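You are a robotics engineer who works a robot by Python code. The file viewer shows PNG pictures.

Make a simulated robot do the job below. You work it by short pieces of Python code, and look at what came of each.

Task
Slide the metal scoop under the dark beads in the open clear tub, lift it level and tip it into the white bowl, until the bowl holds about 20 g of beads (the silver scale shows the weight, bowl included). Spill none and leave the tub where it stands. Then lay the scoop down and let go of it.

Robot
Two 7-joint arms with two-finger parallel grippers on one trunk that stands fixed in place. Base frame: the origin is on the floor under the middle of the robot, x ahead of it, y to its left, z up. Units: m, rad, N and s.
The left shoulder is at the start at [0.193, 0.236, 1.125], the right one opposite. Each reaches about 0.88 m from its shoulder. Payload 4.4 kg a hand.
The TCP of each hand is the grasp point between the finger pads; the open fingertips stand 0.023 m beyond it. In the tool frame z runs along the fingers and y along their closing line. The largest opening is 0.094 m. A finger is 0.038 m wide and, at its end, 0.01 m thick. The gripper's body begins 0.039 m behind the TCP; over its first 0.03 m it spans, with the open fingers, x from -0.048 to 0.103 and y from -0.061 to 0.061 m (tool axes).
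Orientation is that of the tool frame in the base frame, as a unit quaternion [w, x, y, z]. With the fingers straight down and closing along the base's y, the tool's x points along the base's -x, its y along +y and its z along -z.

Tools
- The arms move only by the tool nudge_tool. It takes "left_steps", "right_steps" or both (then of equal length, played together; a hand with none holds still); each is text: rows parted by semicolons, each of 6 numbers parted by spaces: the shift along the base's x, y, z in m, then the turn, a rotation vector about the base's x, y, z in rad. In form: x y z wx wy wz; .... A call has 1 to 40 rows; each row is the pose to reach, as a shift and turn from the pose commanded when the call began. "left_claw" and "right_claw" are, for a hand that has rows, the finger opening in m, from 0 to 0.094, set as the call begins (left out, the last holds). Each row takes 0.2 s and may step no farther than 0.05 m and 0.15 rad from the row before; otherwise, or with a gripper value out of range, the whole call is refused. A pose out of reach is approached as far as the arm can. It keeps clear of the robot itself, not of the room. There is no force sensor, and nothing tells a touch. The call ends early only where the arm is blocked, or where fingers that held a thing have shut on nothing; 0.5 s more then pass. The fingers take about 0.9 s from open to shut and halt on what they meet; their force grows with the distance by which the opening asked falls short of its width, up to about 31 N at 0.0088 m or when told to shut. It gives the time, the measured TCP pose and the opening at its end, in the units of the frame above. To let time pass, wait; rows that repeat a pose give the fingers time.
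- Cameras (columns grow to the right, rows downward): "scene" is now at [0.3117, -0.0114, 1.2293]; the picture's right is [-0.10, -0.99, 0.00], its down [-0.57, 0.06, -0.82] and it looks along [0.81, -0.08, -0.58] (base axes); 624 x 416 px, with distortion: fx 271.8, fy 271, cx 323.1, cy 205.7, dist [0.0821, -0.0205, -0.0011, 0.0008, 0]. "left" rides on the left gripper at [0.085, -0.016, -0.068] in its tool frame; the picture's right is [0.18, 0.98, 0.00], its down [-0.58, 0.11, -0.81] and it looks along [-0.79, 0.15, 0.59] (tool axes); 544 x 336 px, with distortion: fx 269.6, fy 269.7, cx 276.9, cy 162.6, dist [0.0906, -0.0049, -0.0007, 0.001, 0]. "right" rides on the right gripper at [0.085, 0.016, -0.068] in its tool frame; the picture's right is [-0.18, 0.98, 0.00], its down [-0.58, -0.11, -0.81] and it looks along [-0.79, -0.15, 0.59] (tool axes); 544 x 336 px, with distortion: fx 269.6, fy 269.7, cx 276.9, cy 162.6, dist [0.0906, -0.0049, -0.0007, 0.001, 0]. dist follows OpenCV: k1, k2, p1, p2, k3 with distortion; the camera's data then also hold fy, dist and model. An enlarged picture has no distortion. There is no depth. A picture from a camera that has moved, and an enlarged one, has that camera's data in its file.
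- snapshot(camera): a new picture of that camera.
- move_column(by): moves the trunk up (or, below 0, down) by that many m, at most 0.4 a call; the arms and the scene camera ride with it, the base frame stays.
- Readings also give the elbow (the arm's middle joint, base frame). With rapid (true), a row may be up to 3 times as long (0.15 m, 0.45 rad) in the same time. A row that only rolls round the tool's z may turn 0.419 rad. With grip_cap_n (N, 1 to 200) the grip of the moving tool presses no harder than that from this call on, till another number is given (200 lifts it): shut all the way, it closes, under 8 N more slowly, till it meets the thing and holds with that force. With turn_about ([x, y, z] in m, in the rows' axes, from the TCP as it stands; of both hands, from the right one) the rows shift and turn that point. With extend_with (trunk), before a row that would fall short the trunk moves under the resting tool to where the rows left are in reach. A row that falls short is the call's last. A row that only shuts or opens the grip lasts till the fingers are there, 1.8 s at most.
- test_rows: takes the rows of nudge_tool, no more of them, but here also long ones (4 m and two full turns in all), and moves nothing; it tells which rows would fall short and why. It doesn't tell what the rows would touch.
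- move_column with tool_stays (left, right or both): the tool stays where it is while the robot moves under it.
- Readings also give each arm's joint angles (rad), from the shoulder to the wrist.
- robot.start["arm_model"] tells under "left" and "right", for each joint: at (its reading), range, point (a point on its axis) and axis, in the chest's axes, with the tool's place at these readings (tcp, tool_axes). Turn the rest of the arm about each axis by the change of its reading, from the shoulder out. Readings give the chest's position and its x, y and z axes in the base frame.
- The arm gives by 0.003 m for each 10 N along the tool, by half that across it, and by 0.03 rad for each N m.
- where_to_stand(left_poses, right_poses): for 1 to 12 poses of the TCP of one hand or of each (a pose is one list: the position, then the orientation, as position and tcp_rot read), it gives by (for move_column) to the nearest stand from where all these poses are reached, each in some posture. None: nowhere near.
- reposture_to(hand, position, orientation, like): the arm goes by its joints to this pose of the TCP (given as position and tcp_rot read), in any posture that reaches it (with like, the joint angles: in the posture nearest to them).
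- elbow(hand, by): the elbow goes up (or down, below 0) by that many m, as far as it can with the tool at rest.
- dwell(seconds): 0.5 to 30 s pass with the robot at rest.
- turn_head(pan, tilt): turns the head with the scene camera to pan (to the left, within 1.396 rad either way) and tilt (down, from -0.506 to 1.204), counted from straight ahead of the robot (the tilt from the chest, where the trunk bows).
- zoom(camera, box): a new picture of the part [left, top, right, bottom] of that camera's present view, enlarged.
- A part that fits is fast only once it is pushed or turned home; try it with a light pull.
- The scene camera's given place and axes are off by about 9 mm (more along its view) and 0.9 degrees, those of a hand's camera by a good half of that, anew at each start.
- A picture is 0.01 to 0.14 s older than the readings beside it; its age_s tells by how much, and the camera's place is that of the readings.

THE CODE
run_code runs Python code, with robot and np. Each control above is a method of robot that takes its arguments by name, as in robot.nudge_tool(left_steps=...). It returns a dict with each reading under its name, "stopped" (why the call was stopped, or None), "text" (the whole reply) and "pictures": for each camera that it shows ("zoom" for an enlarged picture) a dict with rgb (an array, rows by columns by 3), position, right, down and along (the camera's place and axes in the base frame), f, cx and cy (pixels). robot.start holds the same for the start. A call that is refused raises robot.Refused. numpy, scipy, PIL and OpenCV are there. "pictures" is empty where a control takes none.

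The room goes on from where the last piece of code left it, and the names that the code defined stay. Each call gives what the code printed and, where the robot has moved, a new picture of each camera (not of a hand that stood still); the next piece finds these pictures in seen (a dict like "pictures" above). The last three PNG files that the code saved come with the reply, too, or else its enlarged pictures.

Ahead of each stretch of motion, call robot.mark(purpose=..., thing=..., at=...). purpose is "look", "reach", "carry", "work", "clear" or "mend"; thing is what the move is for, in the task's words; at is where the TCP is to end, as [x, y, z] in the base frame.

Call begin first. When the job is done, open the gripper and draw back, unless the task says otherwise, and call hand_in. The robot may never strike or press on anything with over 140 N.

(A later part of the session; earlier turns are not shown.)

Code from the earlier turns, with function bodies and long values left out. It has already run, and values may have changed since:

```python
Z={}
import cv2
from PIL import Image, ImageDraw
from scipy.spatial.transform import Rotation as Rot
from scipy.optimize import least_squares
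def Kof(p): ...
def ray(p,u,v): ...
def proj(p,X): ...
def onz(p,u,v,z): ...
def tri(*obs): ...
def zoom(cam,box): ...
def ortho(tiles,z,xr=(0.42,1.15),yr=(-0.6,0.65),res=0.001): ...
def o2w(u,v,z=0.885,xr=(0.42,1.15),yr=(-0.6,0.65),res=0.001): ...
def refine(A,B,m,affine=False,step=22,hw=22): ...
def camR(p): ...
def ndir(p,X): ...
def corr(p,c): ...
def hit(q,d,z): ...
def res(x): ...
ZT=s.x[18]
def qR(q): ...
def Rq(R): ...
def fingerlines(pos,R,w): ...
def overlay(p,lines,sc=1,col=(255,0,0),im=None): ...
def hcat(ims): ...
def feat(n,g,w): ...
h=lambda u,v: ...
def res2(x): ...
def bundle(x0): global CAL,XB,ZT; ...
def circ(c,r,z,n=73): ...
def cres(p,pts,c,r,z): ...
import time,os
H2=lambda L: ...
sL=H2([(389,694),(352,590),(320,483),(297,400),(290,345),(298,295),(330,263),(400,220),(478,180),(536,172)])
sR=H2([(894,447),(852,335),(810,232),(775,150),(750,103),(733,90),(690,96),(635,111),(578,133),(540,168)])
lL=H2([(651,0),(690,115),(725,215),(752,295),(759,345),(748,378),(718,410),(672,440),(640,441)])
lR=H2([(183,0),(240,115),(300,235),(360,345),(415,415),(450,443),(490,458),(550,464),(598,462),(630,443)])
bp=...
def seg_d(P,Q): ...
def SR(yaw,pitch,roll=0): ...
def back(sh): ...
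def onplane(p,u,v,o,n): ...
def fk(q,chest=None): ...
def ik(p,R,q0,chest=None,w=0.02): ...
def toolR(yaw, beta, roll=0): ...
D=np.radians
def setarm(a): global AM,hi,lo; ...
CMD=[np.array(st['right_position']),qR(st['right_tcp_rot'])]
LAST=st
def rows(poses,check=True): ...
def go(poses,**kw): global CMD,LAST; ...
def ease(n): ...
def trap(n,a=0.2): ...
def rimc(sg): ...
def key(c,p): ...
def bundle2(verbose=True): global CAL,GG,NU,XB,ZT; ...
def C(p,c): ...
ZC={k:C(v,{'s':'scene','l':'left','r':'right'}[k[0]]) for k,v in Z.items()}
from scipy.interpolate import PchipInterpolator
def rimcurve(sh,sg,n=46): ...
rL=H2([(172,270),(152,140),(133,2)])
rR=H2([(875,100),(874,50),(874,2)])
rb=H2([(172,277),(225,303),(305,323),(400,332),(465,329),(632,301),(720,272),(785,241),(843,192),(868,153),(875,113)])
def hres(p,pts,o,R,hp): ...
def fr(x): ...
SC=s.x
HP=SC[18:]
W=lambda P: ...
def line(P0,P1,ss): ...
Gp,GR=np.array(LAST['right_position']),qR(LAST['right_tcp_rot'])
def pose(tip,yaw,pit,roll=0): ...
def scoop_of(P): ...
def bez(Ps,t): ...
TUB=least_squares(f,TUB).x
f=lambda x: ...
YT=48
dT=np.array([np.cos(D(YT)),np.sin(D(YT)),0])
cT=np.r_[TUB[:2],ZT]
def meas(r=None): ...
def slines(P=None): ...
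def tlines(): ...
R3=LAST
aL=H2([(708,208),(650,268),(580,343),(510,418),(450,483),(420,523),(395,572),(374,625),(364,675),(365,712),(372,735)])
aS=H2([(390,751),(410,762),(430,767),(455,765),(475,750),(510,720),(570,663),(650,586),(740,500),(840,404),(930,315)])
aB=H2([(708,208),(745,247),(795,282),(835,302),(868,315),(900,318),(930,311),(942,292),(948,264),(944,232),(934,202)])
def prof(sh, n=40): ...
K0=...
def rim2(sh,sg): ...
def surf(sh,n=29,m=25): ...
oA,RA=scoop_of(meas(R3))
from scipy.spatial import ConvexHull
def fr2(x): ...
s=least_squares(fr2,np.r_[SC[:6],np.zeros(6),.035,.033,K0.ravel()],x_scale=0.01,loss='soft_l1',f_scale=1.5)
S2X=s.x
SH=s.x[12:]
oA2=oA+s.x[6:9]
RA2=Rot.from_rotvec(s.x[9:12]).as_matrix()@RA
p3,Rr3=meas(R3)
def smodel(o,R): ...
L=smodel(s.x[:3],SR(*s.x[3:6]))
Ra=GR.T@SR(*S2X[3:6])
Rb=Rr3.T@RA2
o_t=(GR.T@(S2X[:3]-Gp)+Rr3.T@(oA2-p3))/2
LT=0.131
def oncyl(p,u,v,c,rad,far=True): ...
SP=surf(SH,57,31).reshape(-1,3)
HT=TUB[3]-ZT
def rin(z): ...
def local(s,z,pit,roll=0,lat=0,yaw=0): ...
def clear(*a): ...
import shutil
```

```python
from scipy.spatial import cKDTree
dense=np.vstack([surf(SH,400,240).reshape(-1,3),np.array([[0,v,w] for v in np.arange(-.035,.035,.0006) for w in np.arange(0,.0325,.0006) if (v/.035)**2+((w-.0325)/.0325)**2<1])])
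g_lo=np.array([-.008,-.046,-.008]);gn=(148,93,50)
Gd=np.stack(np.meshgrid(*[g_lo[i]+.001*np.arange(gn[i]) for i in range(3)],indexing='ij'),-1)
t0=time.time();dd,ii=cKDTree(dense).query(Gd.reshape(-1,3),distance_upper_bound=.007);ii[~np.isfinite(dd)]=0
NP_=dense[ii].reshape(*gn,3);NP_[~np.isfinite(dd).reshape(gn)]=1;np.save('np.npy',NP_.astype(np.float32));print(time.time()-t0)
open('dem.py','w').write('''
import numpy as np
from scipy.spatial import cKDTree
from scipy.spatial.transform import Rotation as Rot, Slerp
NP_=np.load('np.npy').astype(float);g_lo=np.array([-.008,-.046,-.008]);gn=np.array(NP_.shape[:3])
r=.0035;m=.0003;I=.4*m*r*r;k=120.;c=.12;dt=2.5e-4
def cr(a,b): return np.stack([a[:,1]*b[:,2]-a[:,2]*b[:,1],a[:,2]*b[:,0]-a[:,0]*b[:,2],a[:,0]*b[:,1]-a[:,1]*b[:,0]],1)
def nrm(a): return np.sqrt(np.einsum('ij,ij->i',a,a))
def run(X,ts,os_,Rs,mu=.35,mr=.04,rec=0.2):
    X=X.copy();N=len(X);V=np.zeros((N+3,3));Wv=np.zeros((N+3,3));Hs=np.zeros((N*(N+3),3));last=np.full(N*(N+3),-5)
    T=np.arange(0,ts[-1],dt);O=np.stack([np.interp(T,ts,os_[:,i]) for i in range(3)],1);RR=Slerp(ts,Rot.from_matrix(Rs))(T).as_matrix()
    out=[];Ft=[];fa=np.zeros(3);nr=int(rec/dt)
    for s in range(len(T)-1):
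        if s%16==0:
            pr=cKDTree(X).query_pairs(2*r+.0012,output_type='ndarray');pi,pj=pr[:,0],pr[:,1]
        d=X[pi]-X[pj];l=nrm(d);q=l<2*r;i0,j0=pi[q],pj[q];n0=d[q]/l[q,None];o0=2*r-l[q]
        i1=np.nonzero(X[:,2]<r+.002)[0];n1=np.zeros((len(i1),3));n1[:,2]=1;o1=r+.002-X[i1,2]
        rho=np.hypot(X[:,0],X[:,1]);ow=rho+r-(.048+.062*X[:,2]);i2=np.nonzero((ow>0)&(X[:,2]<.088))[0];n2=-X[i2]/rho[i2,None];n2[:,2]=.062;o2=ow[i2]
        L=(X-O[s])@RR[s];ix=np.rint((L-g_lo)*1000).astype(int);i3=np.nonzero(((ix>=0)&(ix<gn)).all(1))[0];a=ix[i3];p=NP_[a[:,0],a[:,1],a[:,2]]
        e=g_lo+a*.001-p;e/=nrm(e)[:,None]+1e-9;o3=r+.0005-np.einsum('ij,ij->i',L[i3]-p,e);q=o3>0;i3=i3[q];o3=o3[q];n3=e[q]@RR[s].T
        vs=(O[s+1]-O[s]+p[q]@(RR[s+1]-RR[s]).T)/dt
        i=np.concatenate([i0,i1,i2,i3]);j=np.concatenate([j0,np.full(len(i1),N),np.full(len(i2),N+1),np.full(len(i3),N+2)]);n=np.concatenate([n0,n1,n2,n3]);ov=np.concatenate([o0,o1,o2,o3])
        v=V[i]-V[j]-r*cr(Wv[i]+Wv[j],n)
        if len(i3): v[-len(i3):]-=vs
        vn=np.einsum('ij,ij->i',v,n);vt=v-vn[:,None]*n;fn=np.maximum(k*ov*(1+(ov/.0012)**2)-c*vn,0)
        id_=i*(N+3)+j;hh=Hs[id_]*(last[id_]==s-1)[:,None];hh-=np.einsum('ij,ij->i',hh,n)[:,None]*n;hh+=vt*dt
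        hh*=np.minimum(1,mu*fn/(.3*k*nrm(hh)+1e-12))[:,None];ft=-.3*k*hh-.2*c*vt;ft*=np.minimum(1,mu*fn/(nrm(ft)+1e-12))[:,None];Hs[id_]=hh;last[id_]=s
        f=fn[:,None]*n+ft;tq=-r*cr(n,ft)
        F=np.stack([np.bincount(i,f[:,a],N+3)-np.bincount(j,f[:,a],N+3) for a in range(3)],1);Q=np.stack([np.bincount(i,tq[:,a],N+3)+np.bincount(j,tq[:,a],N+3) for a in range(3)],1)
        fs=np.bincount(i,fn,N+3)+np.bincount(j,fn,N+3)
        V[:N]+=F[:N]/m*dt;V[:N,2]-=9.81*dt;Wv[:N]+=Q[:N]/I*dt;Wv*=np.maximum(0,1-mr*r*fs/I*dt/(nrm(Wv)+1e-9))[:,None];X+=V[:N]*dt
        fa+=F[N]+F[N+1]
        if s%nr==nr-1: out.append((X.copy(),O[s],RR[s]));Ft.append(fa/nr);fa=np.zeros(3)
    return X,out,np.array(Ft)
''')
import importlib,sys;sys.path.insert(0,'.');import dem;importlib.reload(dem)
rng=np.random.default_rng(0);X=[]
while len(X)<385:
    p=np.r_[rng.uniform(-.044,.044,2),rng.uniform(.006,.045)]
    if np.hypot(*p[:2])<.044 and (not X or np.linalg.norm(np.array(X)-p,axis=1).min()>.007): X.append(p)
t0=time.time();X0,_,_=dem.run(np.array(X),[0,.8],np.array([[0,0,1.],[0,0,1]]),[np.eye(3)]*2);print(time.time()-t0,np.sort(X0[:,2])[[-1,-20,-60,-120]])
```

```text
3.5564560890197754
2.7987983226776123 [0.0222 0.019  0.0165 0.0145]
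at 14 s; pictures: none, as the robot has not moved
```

```python
from scipy.optimize import brentq
SP=surf(SH,113,41).reshape(-1,3)
def srange(z,pit,mn,mf,roll=0,lat=0):
    o,R=local(0,z,pit,roll,lat);X=o+SP@R.T
    m=X[:,2]<HT+.002
    if not m.any(): return -1,1
    X=X[m];rr=rin(X[:,2])
    return (-np.sqrt((rr-mn)**2-X[:,1]**2)-X[:,0]).max(),(np.sqrt((rr-mf)**2-X[:,1]**2)-X[:,0]).min()
def stroke(th0=72,zf=.004,mn=.004,mf=.001,tsw=2.4,tl=3.0):
    K=[];s0=srange(zf,th0,mn,mf)[0]
    for z in np.linspace(.028,zf,5): K.append((s0-(z-zf)/np.tan(D(th0)),z,th0))
    def thmin(z): return brentq(lambda t:np.subtract(*srange(z,t,mn,mf)),3,80)
    for th in np.linspace(th0,thmin(zf),int(tsw/.2)+1)[1:]: K.append((srange(zf,th,mn,mf)[0],zf,th))
    for z in np.linspace(zf,.07,int(tl/.2)+1)[1:]:
        th=thmin(z);K.append((srange(z,th,mn,mf)[1],z,th))
    K+=[(K[-1][0],.08,5),(K[-1][0],.095,0),(K[-1][0],.105,-5)]
    return K
def sim(K,X=None,show=None,**kw):
    PP=[local(*k) for k in K]
    Xf,out,Ft=dem.run(X0 if X is None else X,np.arange(len(K))*.2,np.array([p[0] for p in PP]),[p[1] for p in PP],**kw)
    if show:
        im=Image.new('RGB',(1280,720),'white');d=ImageDraw.Draw(im)
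        for n,k in enumerate(np.linspace(3,len(out)-1,12).astype(int)):
            Xk,o,R=out[k];f=lambda P:[(160+320*(n%4)+p[0]*2200,235+240*(n//4)-p[2]*2200) for p in P]
            d.line(f([[-.0535,0,.088],[-.048,0,0],[.048,0,0],[.0535,0,.088]]),fill='black')
            for (u,v),p in zip(f(Xk),Xk):
                if abs(p[1])<.018: d.ellipse([u-7,v-7,u+7,v+7],outline='blue')
            d.line(f(o+np.vstack([rim2(SH,1)[10:],[[LT,0,0],[0,0,0]]])@R.T),fill='red')
        im.save(show)
    return int((Xf[:,2]>.07).sum()),Ft[:,0].max().round(2),Ft[:,2].max().round(2),Xf
t0=time.time()
K=stroke();print(np.round(K,4));print(sim(K,show='a.png')[:3],time.time()-t0)
```

```text
[[-0.0295  0.028  72.    ]
 [-0.0276  0.022  72.    ]
 [-0.0256  0.016  72.    ]
 [-0.0237  0.01   72.    ]
 [-0.0217  0.004  72.    ]
 [-0.0174  0.004  69.5655]
 [-0.0137  0.004  67.131 ]
 [-0.0092  0.004  64.6966]
 [-0.0046  0.004  62.2621]
 [ 0.      0.004  59.8276]
 [ 0.0048  0.004  57.3931]
 [ 0.0108  0.004  54.9586]
 [ 0.0157  0.004  52.5241]
 [ 0.022   0.004  50.0897]
 [ 0.0285  0.004  47.6552]
 [ 0.0352  0.004  45.2207]
 [ 0.0365  0.0084 43.2817]
 [ 0.0378  0.0128 41.1705]
 [ 0.0391  0.0172 39.0189]
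 [ 0.0403  0.0216 37.0783]
 [ 0.0414  0.026  35.1123]
 [ 0.0426  0.0304 32.6396]
 [ 0.0437  0.0348 30.4002]
 [ 0.0446  0.0392 28.3722]
 [ 0.0454  0.0436 25.7262]
 [ 0.046   0.048  23.6466]
 [ 0.0467  0.0524 21.0459]
 [ 0.0474  0.0568 18.8957]
 [ 0.048   0.0612 16.3187]
 [ 0.0487  0.0656 13.7752]
 [ 0.0494  0.07   11.2591]
 [ 0.0494  0.08    5.    ]
 [ 0.0494  0.095   0.    ]
 [ 0.0494  0.105  -5.    ]]
(111, np.float64(21.94), np.float64(-0.77)) 22.91435146331787
at 14 s; pictures: a.png
```

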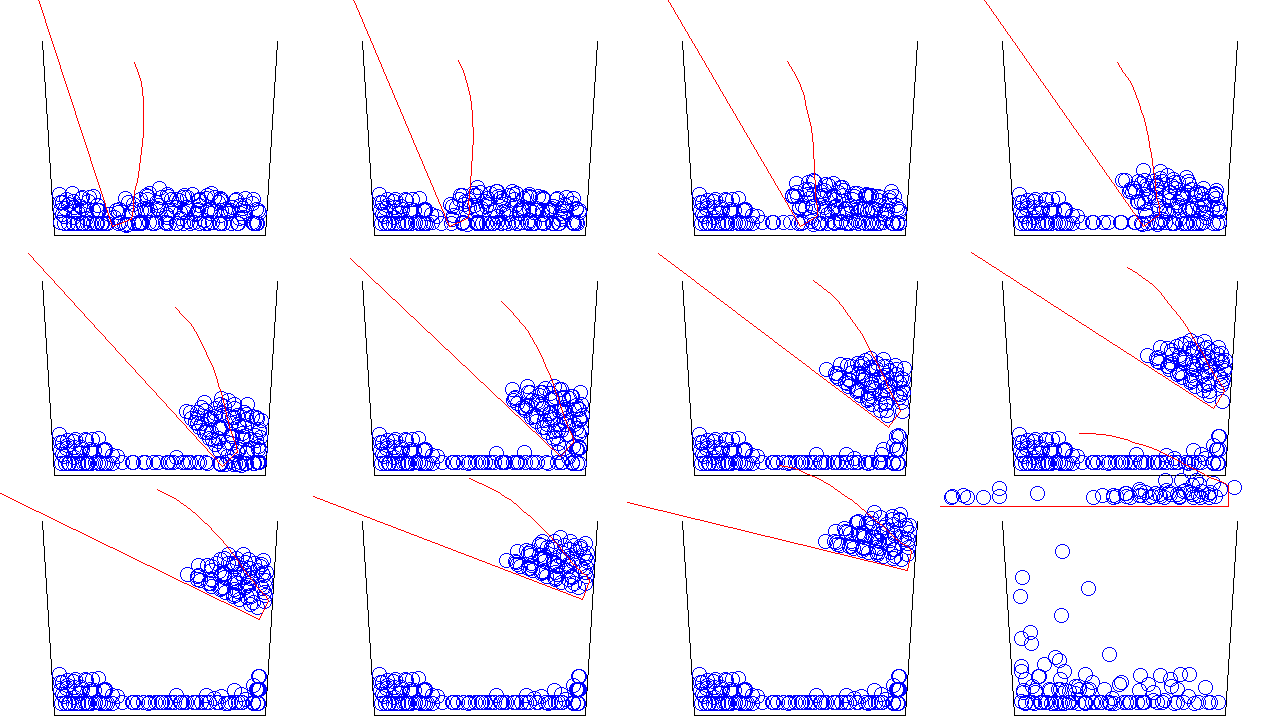

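```python
def stroke(th0=72,zf=.004,mn=.004,mf=.001,tsw=2.4,tl=2.4,zl=.056):
    K=[];s0=srange(zf,th0,mn,mf)[0]
    for z in np.linspace(.028,zf,5): K.append((s0-(z-zf)/np.tan(D(th0)),z,th0))
    def thmin(z): return brentq(lambda t:np.subtract(*srange(z,t,mn,mf)),3,80)
    for th in np.linspace(th0,thmin(zf),int(round(tsw/.2))+1)[1:]: K.append((srange(zf,th,mn,mf)[0],zf,th))
    for z in np.linspace(zf,zl,int(round(tl/.2))+1)[1:]:
        th=thmin(z);K.append((srange(z,th,mn,mf)[1],z,th))
    s1=K[-1][0]
    for f_,z in[(.12,.061),(.3,.066),(.5,.071),(.68,.077),(.82,.083),(.92,.09),(.98,.097),(1,.104),(1,.111)]:
        s_=s1+(0.008-s1)*f_;K.append((s_,z,np.degrees(np.arctan2(HT+.004-z,s_+.0535))))
    return K
for kw,kw2 in[(dict(),{}),(dict(mf=.003),{}),(dict(mf=.003,zf=.003),{}),(dict(mf=.003,zf=.007),{}),(dict(mf=.003,zf=.0095),{}),(dict(mf=.006),{}),(dict(mf=.003,th0=62),{}),(dict(mf=.003),dict(mu=.6,mr=.15))]:
    K=stroke(**kw);PP=[local(*k) for k in K]
    Xf,out,Ft=dem.run(X0,np.arange(len(K))*.2,np.array([p[0] for p in PP]),[p[1] for p in PP],**kw2)
    print(kw,kw2,(Xf[:,2]>.08).sum(),'\n  Fx',Ft[:30,0].round(1),'\n  Fz',Ft[:30,2].round(1))
print(np.round(K[-10:],3))
```

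```text
{} {} 82 
  Fx [-0.  -0.   0.   0.   0.3  0.2  0.3  0.3  0.4  0.4  0.4  0.4  0.6  0.6
  0.8  1.3  0.7  0.5  0.4  0.3  0.3  0.3  0.3  0.3  0.4  0.2  0.2  0.2
  0.   0. ] 
  Fz [-1.1 -1.2 -1.5 -2.  -1.7 -1.4 -1.4 -1.5 -1.5 -1.5 -1.5 -1.4 -1.5 -1.5
 -1.5 -1.6 -0.9 -0.7 -0.7 -0.8 -0.8 -0.8 -0.8 -0.8 -0.8 -0.8 -0.8 -0.8
 -0.8 -0.9]
{'mf': 0.003} {} 61 
  Fx [-0.  -0.   0.   0.   0.3  0.2  0.3  0.3  0.3  0.4  0.4  0.4  0.5  0.6
  0.8  1.2  1.   0.4  0.3  0.4  0.3  0.3  0.2  0.1  0.1  0.1  0.1  0.1
  0.   0. ] 
  Fz [-1.1 -1.2 -1.5 -2.  -1.8 -1.4 -1.4 -1.5 -1.5 -1.5 -1.5 -1.5 -1.4 -1.3
 -1.4 -1.9 -1.2 -0.8 -0.9 -0.9 -0.9 -0.8 -0.9 -0.9 -0.9 -0.9 -0.9 -0.9
 -0.9 -1. ]
{'mf': 0.003, 'zf': 0.003} {} 54 
  Fx [-0.  -0.   0.   0.1  0.3  0.4  0.4  0.4  0.5  0.6  0.6  0.6  0.7  0.7
  0.7  1.   0.6  0.3  0.4  0.5  0.4  0.5  0.3  0.3  0.2  0.2  0.1  0.2
  0.   0. ] 
  Fz [-1.1 -1.2 -1.5 -1.9 -1.9 -1.7 -1.4 -1.4 -1.6 -1.8 -1.9 -1.9 -1.9 -2.
 -1.7 -1.8 -1.  -0.8 -0.8 -0.8 -0.8 -0.8 -0.8 -0.8 -0.8 -0.8 -0.9 -0.8
 -0.9 -0.9]
{'mf': 0.003, 'zf': 0.007} {} 47 
  Fx [-0.  -0.   0.   0.   0.2  0.2  0.3  0.3  0.3  0.4  0.3  0.4  0.4  0.4
  0.5  0.9  0.5  0.2  0.2  0.3  0.2  0.2  0.2  0.1  0.1  0.1  0.2  0.1
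  0.   0. ] 
  Fz [-1.1 -1.2 -1.3 -1.7 -1.6 -1.4 -1.4 -1.3 -1.4 -1.5 -1.3 -1.5 -1.3 -1.5
 -1.5 -1.8 -1.2 -0.9 -0.9 -0.9 -0.9 -0.9 -0.9 -0.9 -0.9 -0.9 -0.9 -1.
 -1.  -1. ]
{'mf': 0.003, 'zf': 0.0095} {} 28 
  Fx [-0.  -0.  -0.   0.   0.2  0.2  0.2  0.2  0.2  0.2  0.2  0.2  0.3  0.3
  0.4  0.4  0.3  0.2  0.2  0.2  0.2  0.1  0.   0.   0.   0.   0.   0.
  0.   0. ] 
  Fz [-1.1 -1.2 -1.3 -1.5 -1.6 -1.4 -1.3 -1.3 -1.3 -1.3 -1.2 -1.3 -1.4 -1.4
 -1.5 -1.5 -1.1 -1.  -1.  -1.  -1.  -1.  -1.  -1.  -1.  -1.  -1.  -1.
 -1.  -1.1]
{'mf': 0.006} {} 34 
  Fx [-0.  -0.   0.   0.   0.3  0.2  0.3  0.3  0.3  0.4  0.4  0.5  0.5  0.6
  0.5  0.7  0.3  0.2  0.1  0.1  0.1  0.1  0.   0.   0.   0.   0.   0.
  0.   0. ] 
  Fz [-1.1 -1.2 -1.5 -2.  -1.8 -1.4 -1.4 -1.4 -1.5 -1.5 -1.5 -1.5 -1.5 -1.4
 -1.4 -1.3 -1.  -0.9 -0.9 -0.9 -1.  -1.  -1.  -1.  -1.  -1.  -1.  -1.
 -1.  -1. ]
{'mf': 0.003, 'th0': 62} {} 34 
  Fx [0.  0.  0.1 0.1 0.1 0.2 0.3 0.3 0.4 0.4 0.4 0.4 0.6 0.8 0.9 1.  0.7 0.2
 0.2 0.3 0.2 0.2 0.2 0.1 0.1 0.1 0.1 0.1 0.  0. ] 
  Fz [-1.1 -1.3 -1.5 -2.1 -1.9 -1.6 -1.5 -1.5 -1.4 -1.4 -1.5 -1.5 -1.5 -1.6
 -1.6 -1.7 -1.3 -1.  -1.  -0.9 -1.  -0.9 -0.9 -1.  -0.9 -1.  -1.  -1.
 -1.  -1. ]
{'mf': 0.003} {'mu': 0.6, 'mr': 0.15} 67 
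  Fx [-0.  -0.1  0.   0.1  0.6  0.7  0.8  1.   1.1  0.9  1.1  1.1  1.4  1.2
  1.8  2.3  1.9  1.   0.8  0.6  0.6  0.7  0.8  0.5  0.5  0.3  0.2  0.3
  0.   0. ] 
  Fz [-1.2 -1.4 -2.2 -3.3 -3.2 -2.3 -1.8 -1.7 -1.7 -1.7 -1.7 -1.8 -1.9 -2.1
 -2.1 -2.  -1.2 -0.7 -0.7 -0.8 -0.8 -0.7 -0.5 -0.7 -0.7 -0.8 -0.8 -0.8
 -0.9 -0.9]
[[  0.045   0.056  19.746]
 [  0.041   0.061  18.241]
 [  0.034   0.066  16.574]
 [  0.027   0.071  14.723]
 [  0.02    0.077  11.583]
 [  0.015   0.083   7.553]
 [  0.011   0.09    1.813]
 [  0.009   0.097  -4.555]
 [  0.008   0.104 -11.004]
 [  0.008   0.111 -17.134]]
at 14 s; pictures: none, as the robot has not moved
```

```python
nT=np.array([-dT[1],dT[0],0]);OFF=np.array([0,0,.001])
def tp(s,z,pit,lat=0,roll=0):
    p,R=pose(cT+s*dT+lat*nT+[0,0,z],YT,pit,roll);return p+OFF,R
def cur(P=None):
    o,R=scoop_of(P or (CMD[0]-OFF,CMD[1]));t=o+R@[LT,0,0]-cT;return np.r_[t@dT,t@nT,t[2],np.degrees(Rot.from_matrix(R).as_euler('ZYX'))]
c0=cur();print(c0)
ZF=.0045;K=stroke(th0=72,zf=ZF,mn=.0045,mf=.002)
P=[]
for t in np.arange(1,9)/8:
    e=t*t*(3-2*t);z=c0[2]+(K[0][1]-c0[2])*(t*t*(2.4-1.4*t));pit=c0[4]+(72-c0[4])*e;s_=c0[0]+(K[0][0]-c0[0])*e**2
    print(round(s_,4),round(z,4),round(pit,1),clear(s_,z,pit))
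    p,R=pose(cT+s_*dT+c0[1]*(1-e)*nT+[0,0,z],c0[3]+(YT-c0[3])*e,pit,c0[5]*(1-e));P.append((p+OFF,R))
P+=[tp(*k) for k in K[1:12]];print(K[11])
tr=robot.test_rows(right_steps=rows(P))['text'];print(tr)
TB=[312,140,412,215];Z['tb0']=zoom('scene',TB);Z['lb0']=zoom('left',[0,30,160,145])
def look(name='a.png'):
    a=zoom('scene',TB);b=zoom('left',[0,30,160,145]);L=smodel(*scoop_of(meas()))+tlines()
    hcat([overlay(C(a,'scene'),L),overlay(C(b,'left'),L)]).save('a.png');overlay(a,[],2).save('b.png');return a,b
if 'every row' in tr:
    robot.mark(purpose='work',thing='dark beads in the clear tub',at=[float(v) for v in tp(*K[16])[0]]);r=go(P);a,b=look()
```

```text
[-0.0165  0.0006  0.1035 48.5993 53.4949  0.8119]
-0.0166 0.1008 54.3 [1.     1.     0.1009]
-0.0168 0.0938 56.4 [1.     1.     0.0939]
-0.0178 0.0836 59.4 [0.0317 1.     0.0837]
-0.0196 0.0714 62.7 [0.0201 1.     0.0715]
-0.0223 0.0585 66.1 [0.0148 1.     0.0586]
-0.0253 0.0462 69.1 [0.0116 1.     0.0463]
-0.0279 0.0356 71.2 [0.0075 1.     0.0357]
-0.0289 0.028 72.0 [0.0048 1.     0.0281]
(np.float64(0.006490585507790678), 0.0045, np.float64(56.59369836213379))
19 rows, max step [0.0128 0.0593]
every row is in reach
19 rows, max step [0.0128 0.0593]
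t: 18.1
left_position: [0.5614, 0.22, 1.1982]
left_tcp_rot: [0.0, 0.0, 1.0, 0.0]
left_width: 0.094
left_joint angles: [1.904, 1.332, -0.724, 2.018, 2.004, -2.011, 1.269]
left_elbow: [0.4451, 0.5048, 1.1992]
right_position: [0.7692, -0.1767, 1.0792]
right_tcp_rot: [-0.023, 0.941, 0.334, -0.054]
right_width: 0.0219
right_joint angles: [2.271, 1.019, -1.677, 1.325, -1.112, 1.583, 0.056]
right_elbow: [0.5122, -0.3892, 1.2527]
right joints allow a turn about the tool's z of: [3.316, -3.142]
trunk travel left (down, up): [-0.126, 0.262]
chest position: [0.1448, -0.0004, 1.1177]
chest axes: [[0.8975, 0.0003, -0.4411], [-0.0001, 1.0, 0.0004], [0.4411, -0.0003, 0.8975]]
head pan, tilt: [-0.103, 0.616]
err [ 0.0006  0.0013 -0.0004] [-0.002   0.0019  0.0008]
at 18 s; pictures: scene, right, a.png, b.png
```

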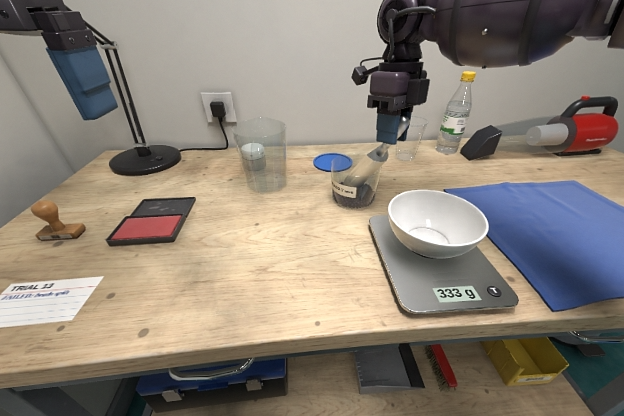

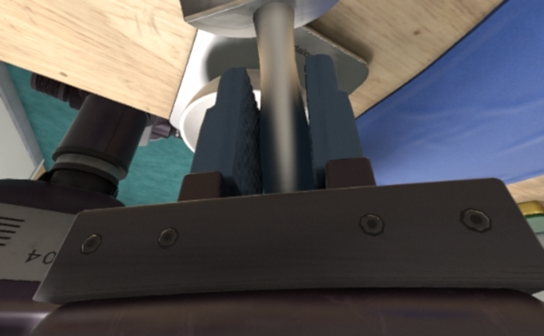

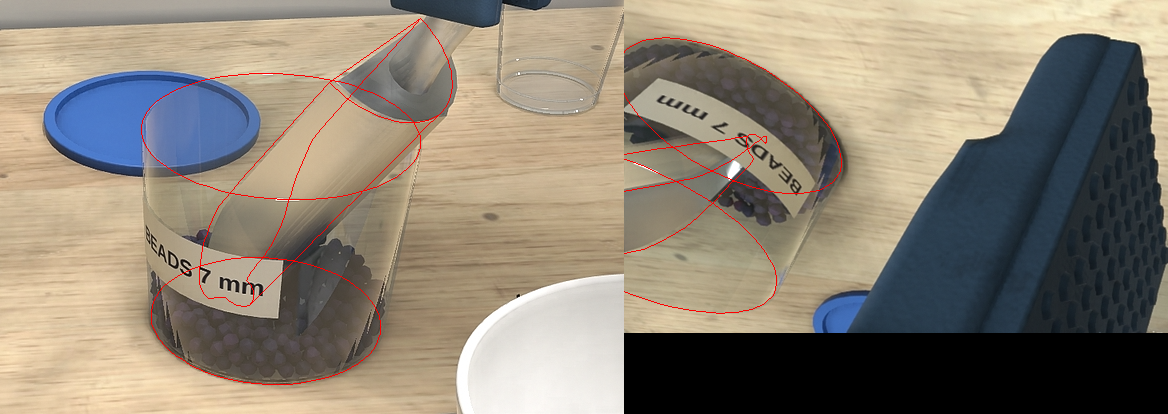

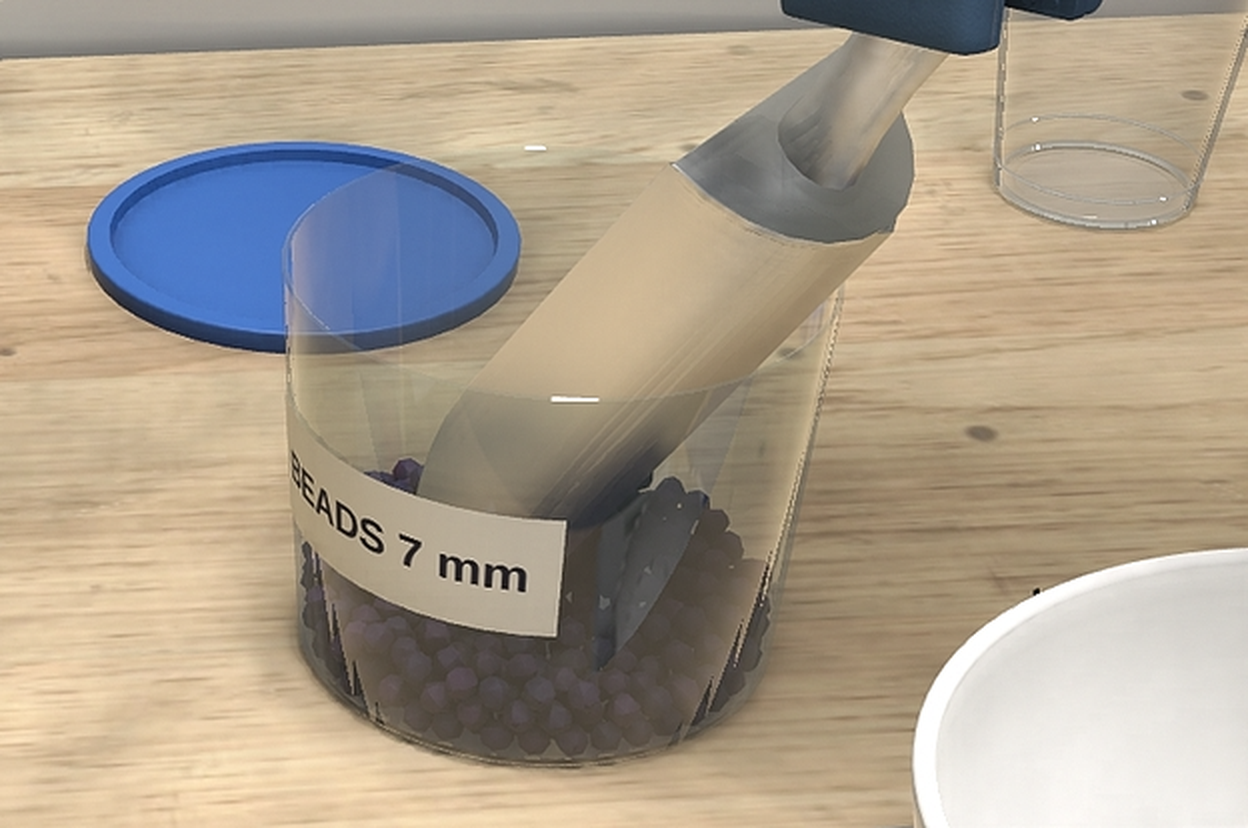

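```python
def grip():
    g=zoom('right',[170,0,370,123]);hcat([Image.fromarray(Z['r_g2']['rgb']),Image.fromarray(g['rgb'])]).save('c.png');return g
print(np.round(K[12:20],4))
P=[tp(*k) for k in K[12:20]]
r=go(P);a,b=look();g=grip();print(cur(meas()))
```

```text
[[ 0.0121  0.0045 54.3928]
 [ 0.0167  0.0045 52.1919]
 [ 0.0227  0.0045 49.991 ]
 [ 0.0275  0.0045 47.7901]
 [ 0.0337  0.0045 45.5892]
 [ 0.035   0.0088 43.6332]
 [ 0.0362  0.0131 41.6945]
 [ 0.0374  0.0174 39.8011]]
8 rows, max step [0.004  0.0384]
t: 23.2
left_position: [0.5616, 0.2204, 1.1982]
left_tcp_rot: [0.0, 0.0, 1.0, 0.0]
left_width: 0.094
left_joint angles: [1.906, 1.332, -0.723, 2.018, 2.004, -2.011, 1.269]
left_elbow: [0.4451, 0.5048, 1.1992]
right_position: [0.7591, -0.1898, 1.063]
right_tcp_rot: [-0.094, 0.933, 0.338, 0.076]
right_width: 0.0219
right_joint angles: [2.194, 1.194, -1.604, 1.545, -1.161, 1.274, 0.073]
right_elbow: [0.482, -0.4487, 1.2369]
right joints allow a turn about the tool's z of: [3.316, -3.142]
trunk travel left (down, up): [-0.126, 0.262]
chest position: [0.1451, 0.0001, 1.1176]
chest axes: [[0.8972, -0.0001, -0.4416], [0.0, 1.0, -0.0001], [0.4416, 0.0001, 0.8972]]
head pan, tilt: [-0.103, 0.616]
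err [ 0.0011 -0.     -0.0005] [0.0022 0.0006 0.0003]
[ 0.0383 -0.0005  0.0181 48.1111 39.7317  0.1451]
at 24 s; pictures: scene, right, a.png, b.png, c.png
```

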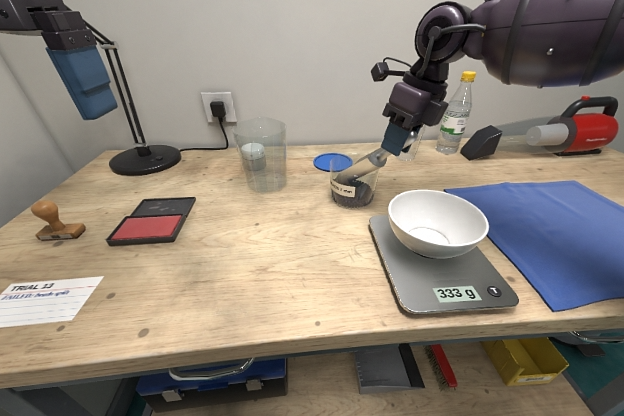

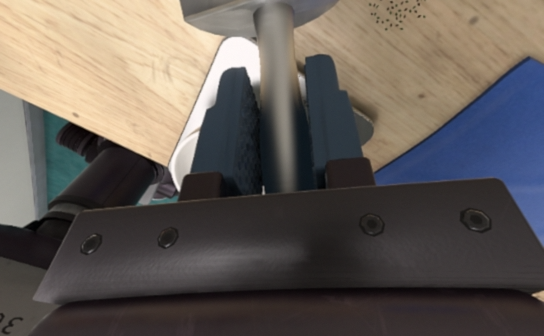

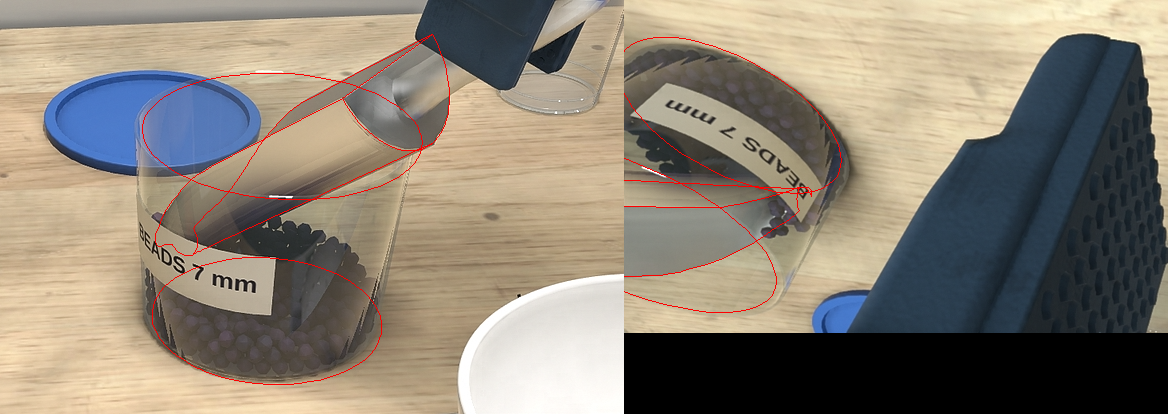

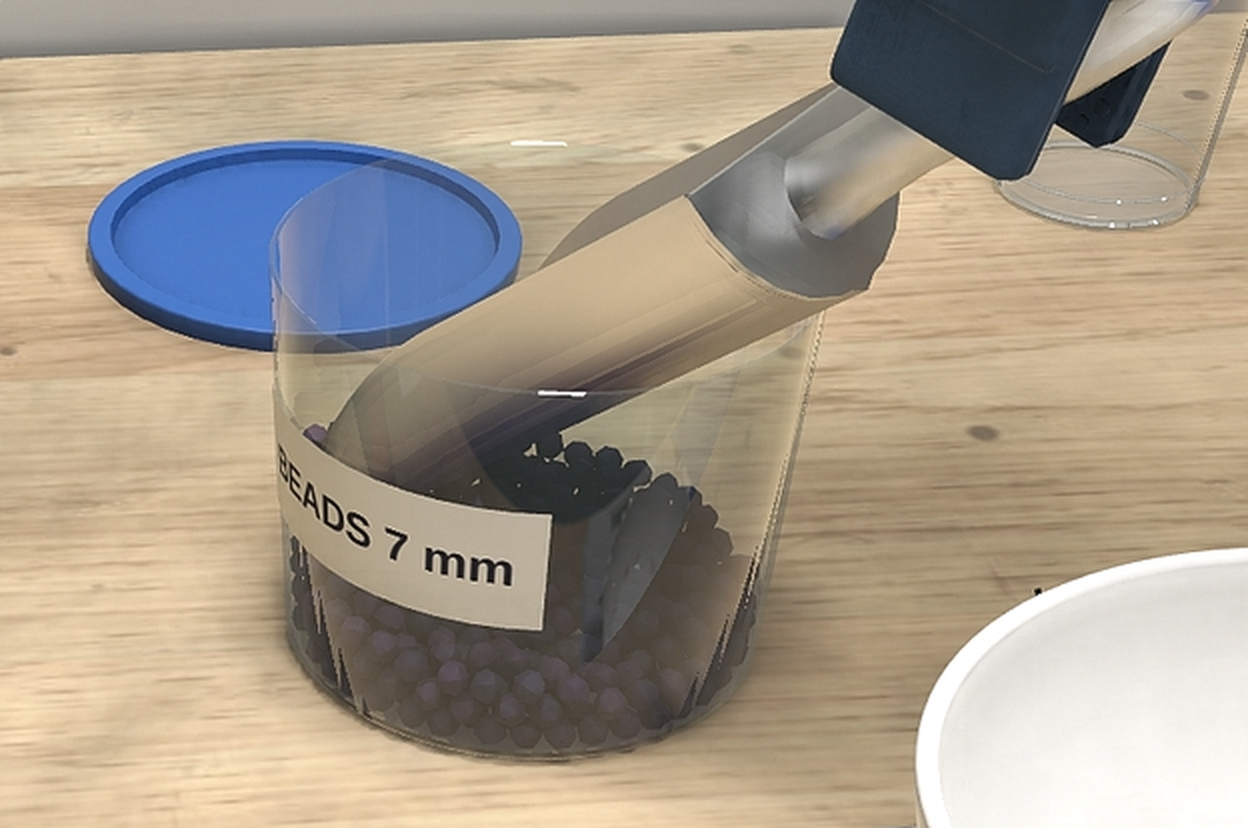

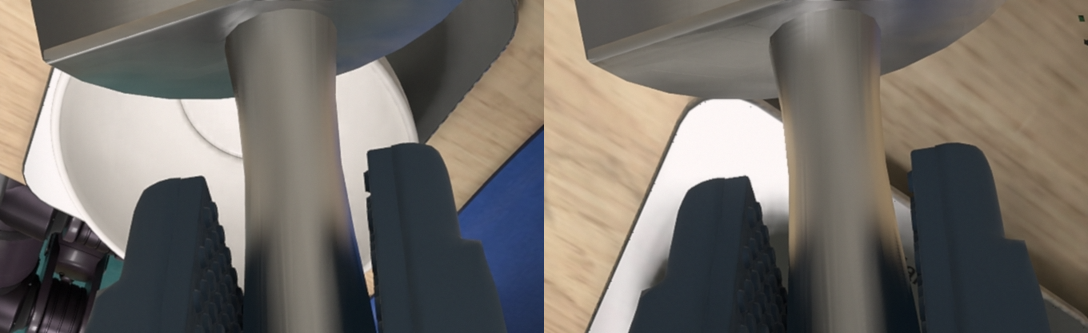

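```python
TUB0=TUB.copy()
def shift(A,B,box,s=60):
    ga=cv2.cvtColor(A['rgb'],cv2.COLOR_RGB2GRAY);gb=cv2.cvtColor(B['rgb'],cv2.COLOR_RGB2GRAY);l,t,r_,b=box
    l0,t0=max(l-s,0),max(t-s,0)
    m=cv2.matchTemplate(gb[t0:b+s,l0:r_+s],ga[t:b,l:r_],cv2.TM_CCOEFF_NORMED);_,mx,_,(i,j)=cv2.minMaxLoc(m)
    di=0.5*(m[j,i-1]-m[j,i+1])/(m[j,i-1]-2*m[j,i]+m[j,i+1]);dj=0.5*(m[j-1,i]-m[j+1,i])/(m[j-1,i]-2*m[j,i]+m[j+1,i])
    return np.array([l0+i+di-l,t0+j+dj-t]),mx
def tubshift(a,b):
    out=[]
    for A,B,c,box,bg in[(Z['tb0'],a,'scene',(200,268,272,304),(520,200,600,250)),(Z['lb0'],b,'left',(25,85,100,125),(215,10,300,60))]:
        d,mx=shift(A,B,box);d0,_=shift(A,B,bg,8);u=np.array([(box[0]+box[2])/2,(box[1]+box[3])/2]);q=C(A,c)
        w=onz(q,*(u+d-d0),ZT+.045)-onz(q,*u,ZT+.045);print(c,d,d0,round(mx,2),w,'s,lat',w@dT,w@nT);out.append(w)
    return out
w=tubshift(a,b)
overlay(zoom('left',[0,70,90,140]),[],2).save('a.png')
overlay(zoom('right',[340,0,450,68]),[],1).save('b.png')
```

```text
scene [-7.6297 -3.697 ] [-0.9757 -0.3916] 0.92 [0.0026 0.0021 0.    ] s,lat 0.0033225685903861403 -0.0004885516426059806
left [9.5725 5.1385] [ 0.2461 -0.159 ] 0.98 [0.0024 0.0027 0.    ] s,lat 0.0035639368385547037 2.194675047839329e-05
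at 28 s; pictures: a.png, b.png
```

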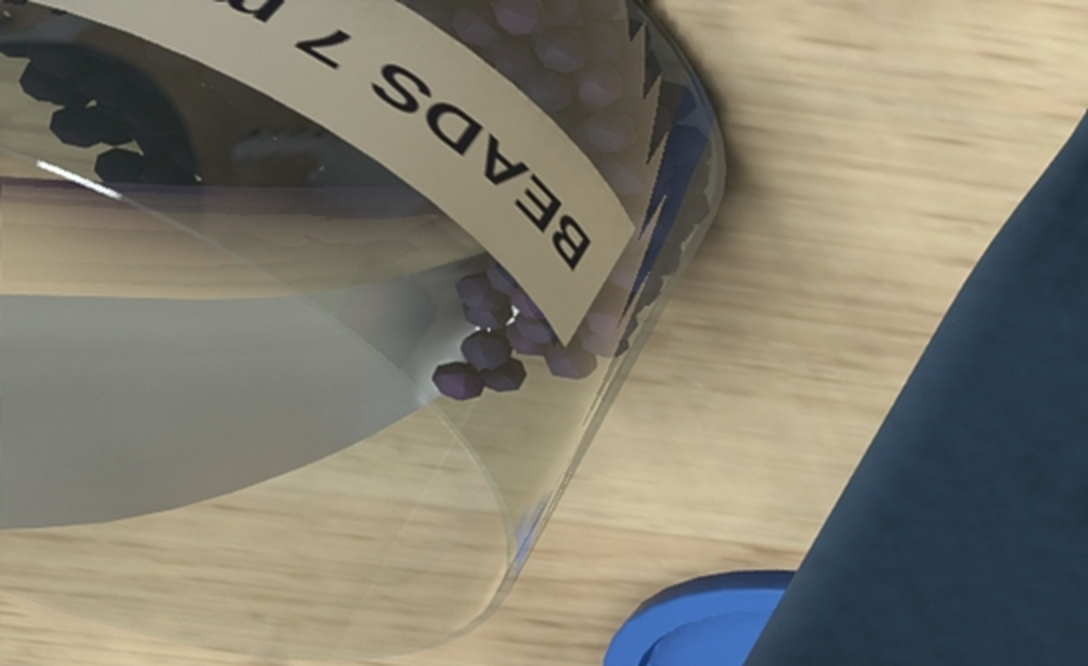

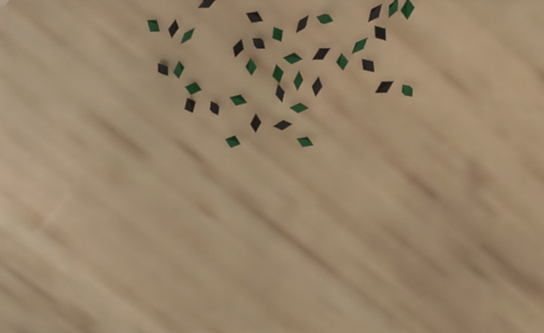

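```python
TUB[:2]=TUB0[:2]+np.mean(w,0)[:2];cT=np.r_[TUB[:2],ZT];OFF=np.array([-.0006,-.0004,.0007])
HB=np.array([[x,y,z] for x in(-.019,.019) for y in(-.022,.022) for z in(.023,)]+[[-.048,y,z] for y in(-.061,.061) for z in(-.039,-.069)])
def handlow(P): 
    X=P[0]+HB@P[1].T;return X[X[:,2].argmin()]
EX=[(.04,.061,19),(.034,.066,17),(.027,.072,14.5),(.02,.079,11.5),(.014,.087,8),(.01,.097,4.5),(.008,.108,1.5),(.007,.118,-1.5),(.007,.126,-3.8),(.007,.13,-5)]
KK=K[20:29]+EX
for k in KK: print(np.round(k,4),clear(*k)[:2],handlow(tp(*k)))
P=[tp(*k) for k in KK]
tr=robot.test_rows(right_steps=rows(P))['text'];print(tr)
if 'every row' in tr:
    robot.mark(purpose='work',thing='dark beads in the clear tub',at=[float(v) for v in P[-1][0]]);r=go(P)
    overlay(zoom('scene',[330,110,470,210]),[],2).save('a.png');overlay(zoom('left',[0,60,130,170]),[],2).save('b.png')
```

```text
[ 0.0386  0.0217 37.8866] [0.0057 0.002 ] [ 0.7597 -0.2129  1.0339]
[ 0.0399  0.026  35.6254] [0.0061 0.002 ] [ 0.7577 -0.2151  1.0325]
[ 0.0412  0.0302 33.2105] [0.005 0.002] [ 0.7557 -0.2173  1.0306]
[ 0.0422  0.0345 31.2477] [0.0059 0.002 ] [ 0.7542 -0.219   1.0296]
[ 0.0434  0.0388 28.6494] [0.0063 0.002 ] [ 0.7522 -0.2212  1.0269]
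[ 0.0442  0.0431 26.5901] [0.0074 0.002 ] [ 0.7508 -0.2227  1.0255]
[ 0.0449  0.0474 24.1437] [0.0064 0.002 ] [ 0.7491 -0.2247  1.0228]
[ 0.0455  0.0517 21.9287] [0.0075 0.002 ] [ 0.7477 -0.2262  1.0207]
[ 0.0462  0.056  19.3684] [0.0066 0.002 ] [ 0.7462 -0.2279  1.0175]
[ 0.04   0.061 19.   ] [0.0129 0.0084] [ 0.7418 -0.2328  1.0214]
[ 0.034  0.066 17.   ] [0.0128 0.0135] [ 0.7365 -0.2387  1.0205]
[ 0.027  0.072 14.5  ] [0.0153 0.0189] [ 0.7304 -0.2455  1.0189]
[ 0.02   0.079 11.5  ] [0.0251 0.0262] [ 0.7242 -0.2522  1.0168]
[0.014 0.087 8.   ] [1.     0.0384] [ 0.719  -0.2581  1.0139]
[0.01  0.097 4.5  ] [1. 1.] [ 0.7155 -0.262   1.013 ]
[0.008 0.108 1.5  ] [1. 1.] [ 0.7138 -0.2638  1.0146]
[ 0.007  0.118 -1.5  ] [1. 1.] [ 0.7131 -0.2646  1.0152]
[ 0.007  0.126 -3.8  ] [1. 1.] [ 0.7133 -0.2643  1.016 ]
[ 0.007  0.13  -5.   ] [1. 1.] [ 0.7135 -0.2641  1.0163]
19 rows, max step [0.0111 0.0611]
every row is in reach
19 rows, max step [0.0111 0.0611]
t: 34.8
left_position: [0.5618, 0.2203, 1.1979]
left_tcp_rot: [0.0, 0.0, 1.0, 0.0]
left_width: 0.094
left_joint angles: [1.902, 1.332, -0.724, 2.018, 2.002, -2.011, 1.269]
left_elbow: [0.4415, 0.506, 1.2004]
right_position: [0.6956, -0.2582, 1.0475]
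right_tcp_rot: [-0.263, 0.816, 0.318, 0.404]
right_width: 0.0219
right_joint angles: [1.822, 1.674, -1.431, 2.0, -0.951, 0.41, -0.349]
right_elbow: [0.3433, -0.5744, 1.1983]
right joints allow a turn about the tool's z of: [4.363, -2.793]
trunk travel left (down, up): [-0.126, 0.262]
chest position: [0.1449, 0.0, 1.1179]
chest axes: [[0.8977, 0.0, -0.4406], [0.0, 1.0, 0.0], [0.4406, 0.0, 0.8977]]
head pan, tilt: [-0.103, 0.616]
err [ 0.0004  0.0014 -0.0007] [-0.0036 -0.0034  0.0053]
at 35 s; pictures: scene, right, a.png, b.png
```

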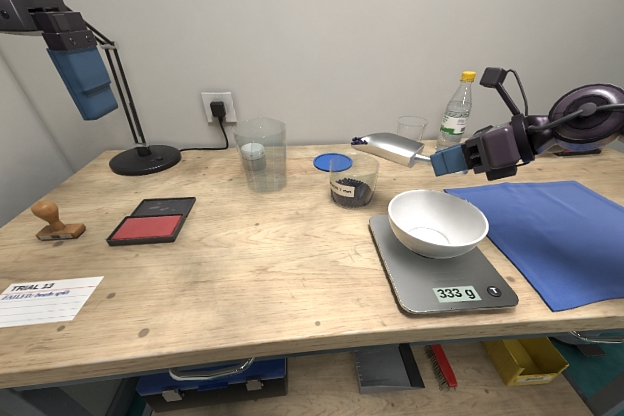

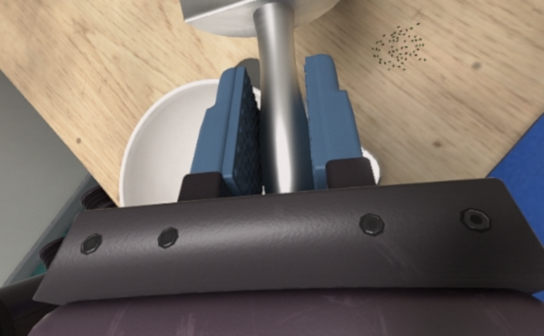

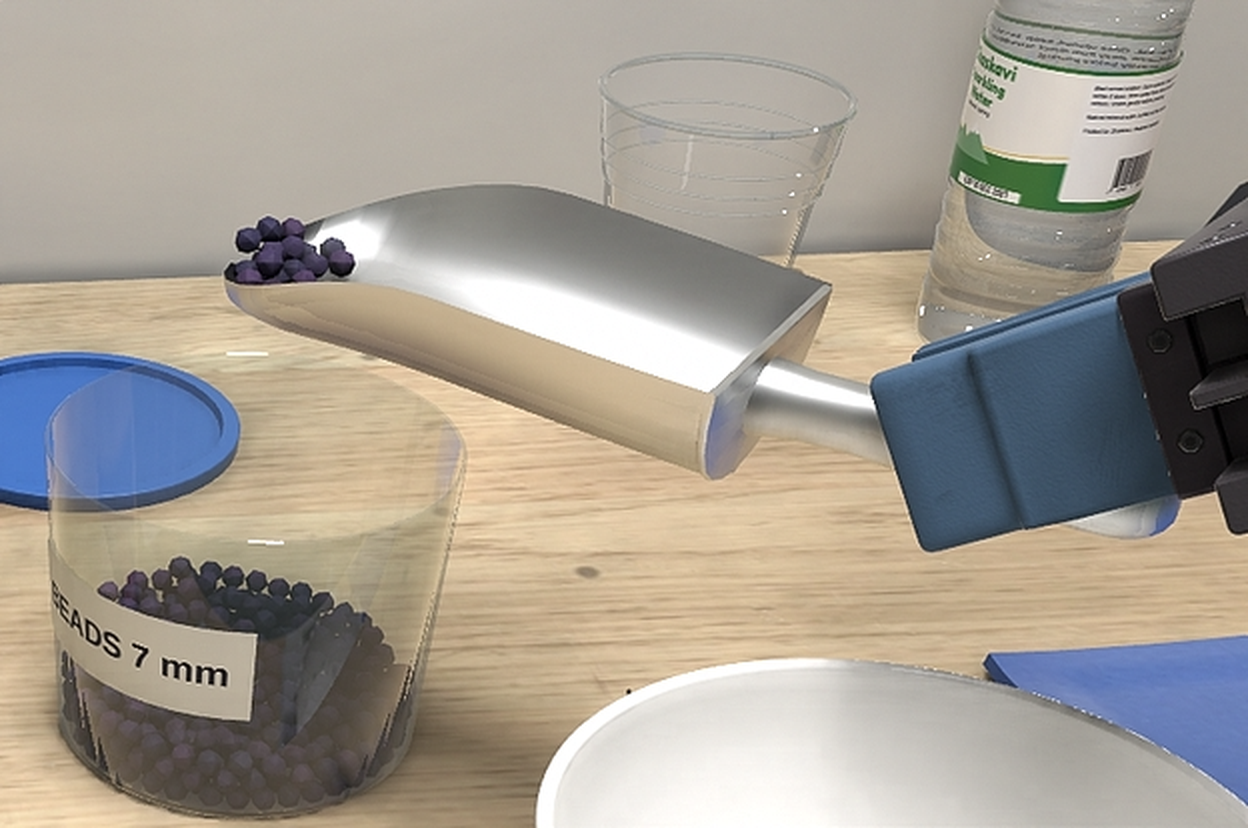

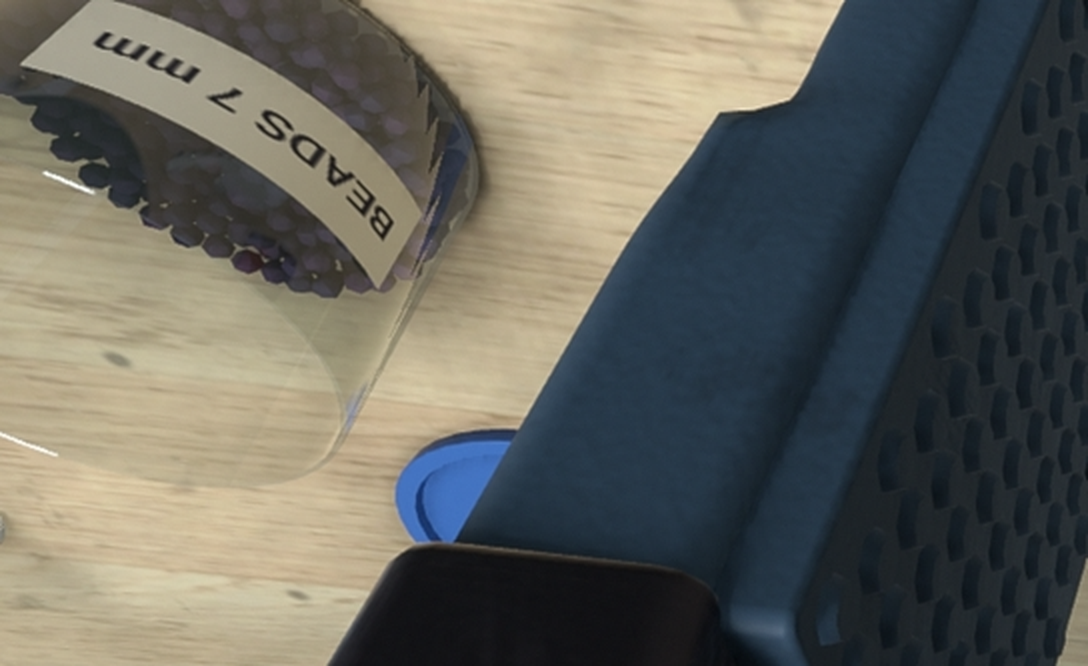

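```python
zz=zoom('scene',[345,130,381,154]);overlay(zz,[],1.5).save('a.png')
overlay(C(zz,'scene'),smodel(*scoop_of(meas())),1.5).save('b.png')
a=zoom('scene',TB);b=zoom('left',[0,30,160,145]);w=tubshift(a,b)
overlay(zoom('scene',[322,168,388,212]),[],2).save('c.png')
```

```text
scene [-11.2957  -3.5193] [-0.224  -0.2309] 0.92 [0.0027 0.0038 0.    ] s,lat 0.004683157769720097 0.000535881513821935
left [13.0007  6.742 ] [-0.62    0.1247] 0.98 [0.0028 0.0042 0.    ] s,lat 0.005015463051021347 0.0007578906813633333
at 36 s; pictures: a.png, b.png, c.png
```

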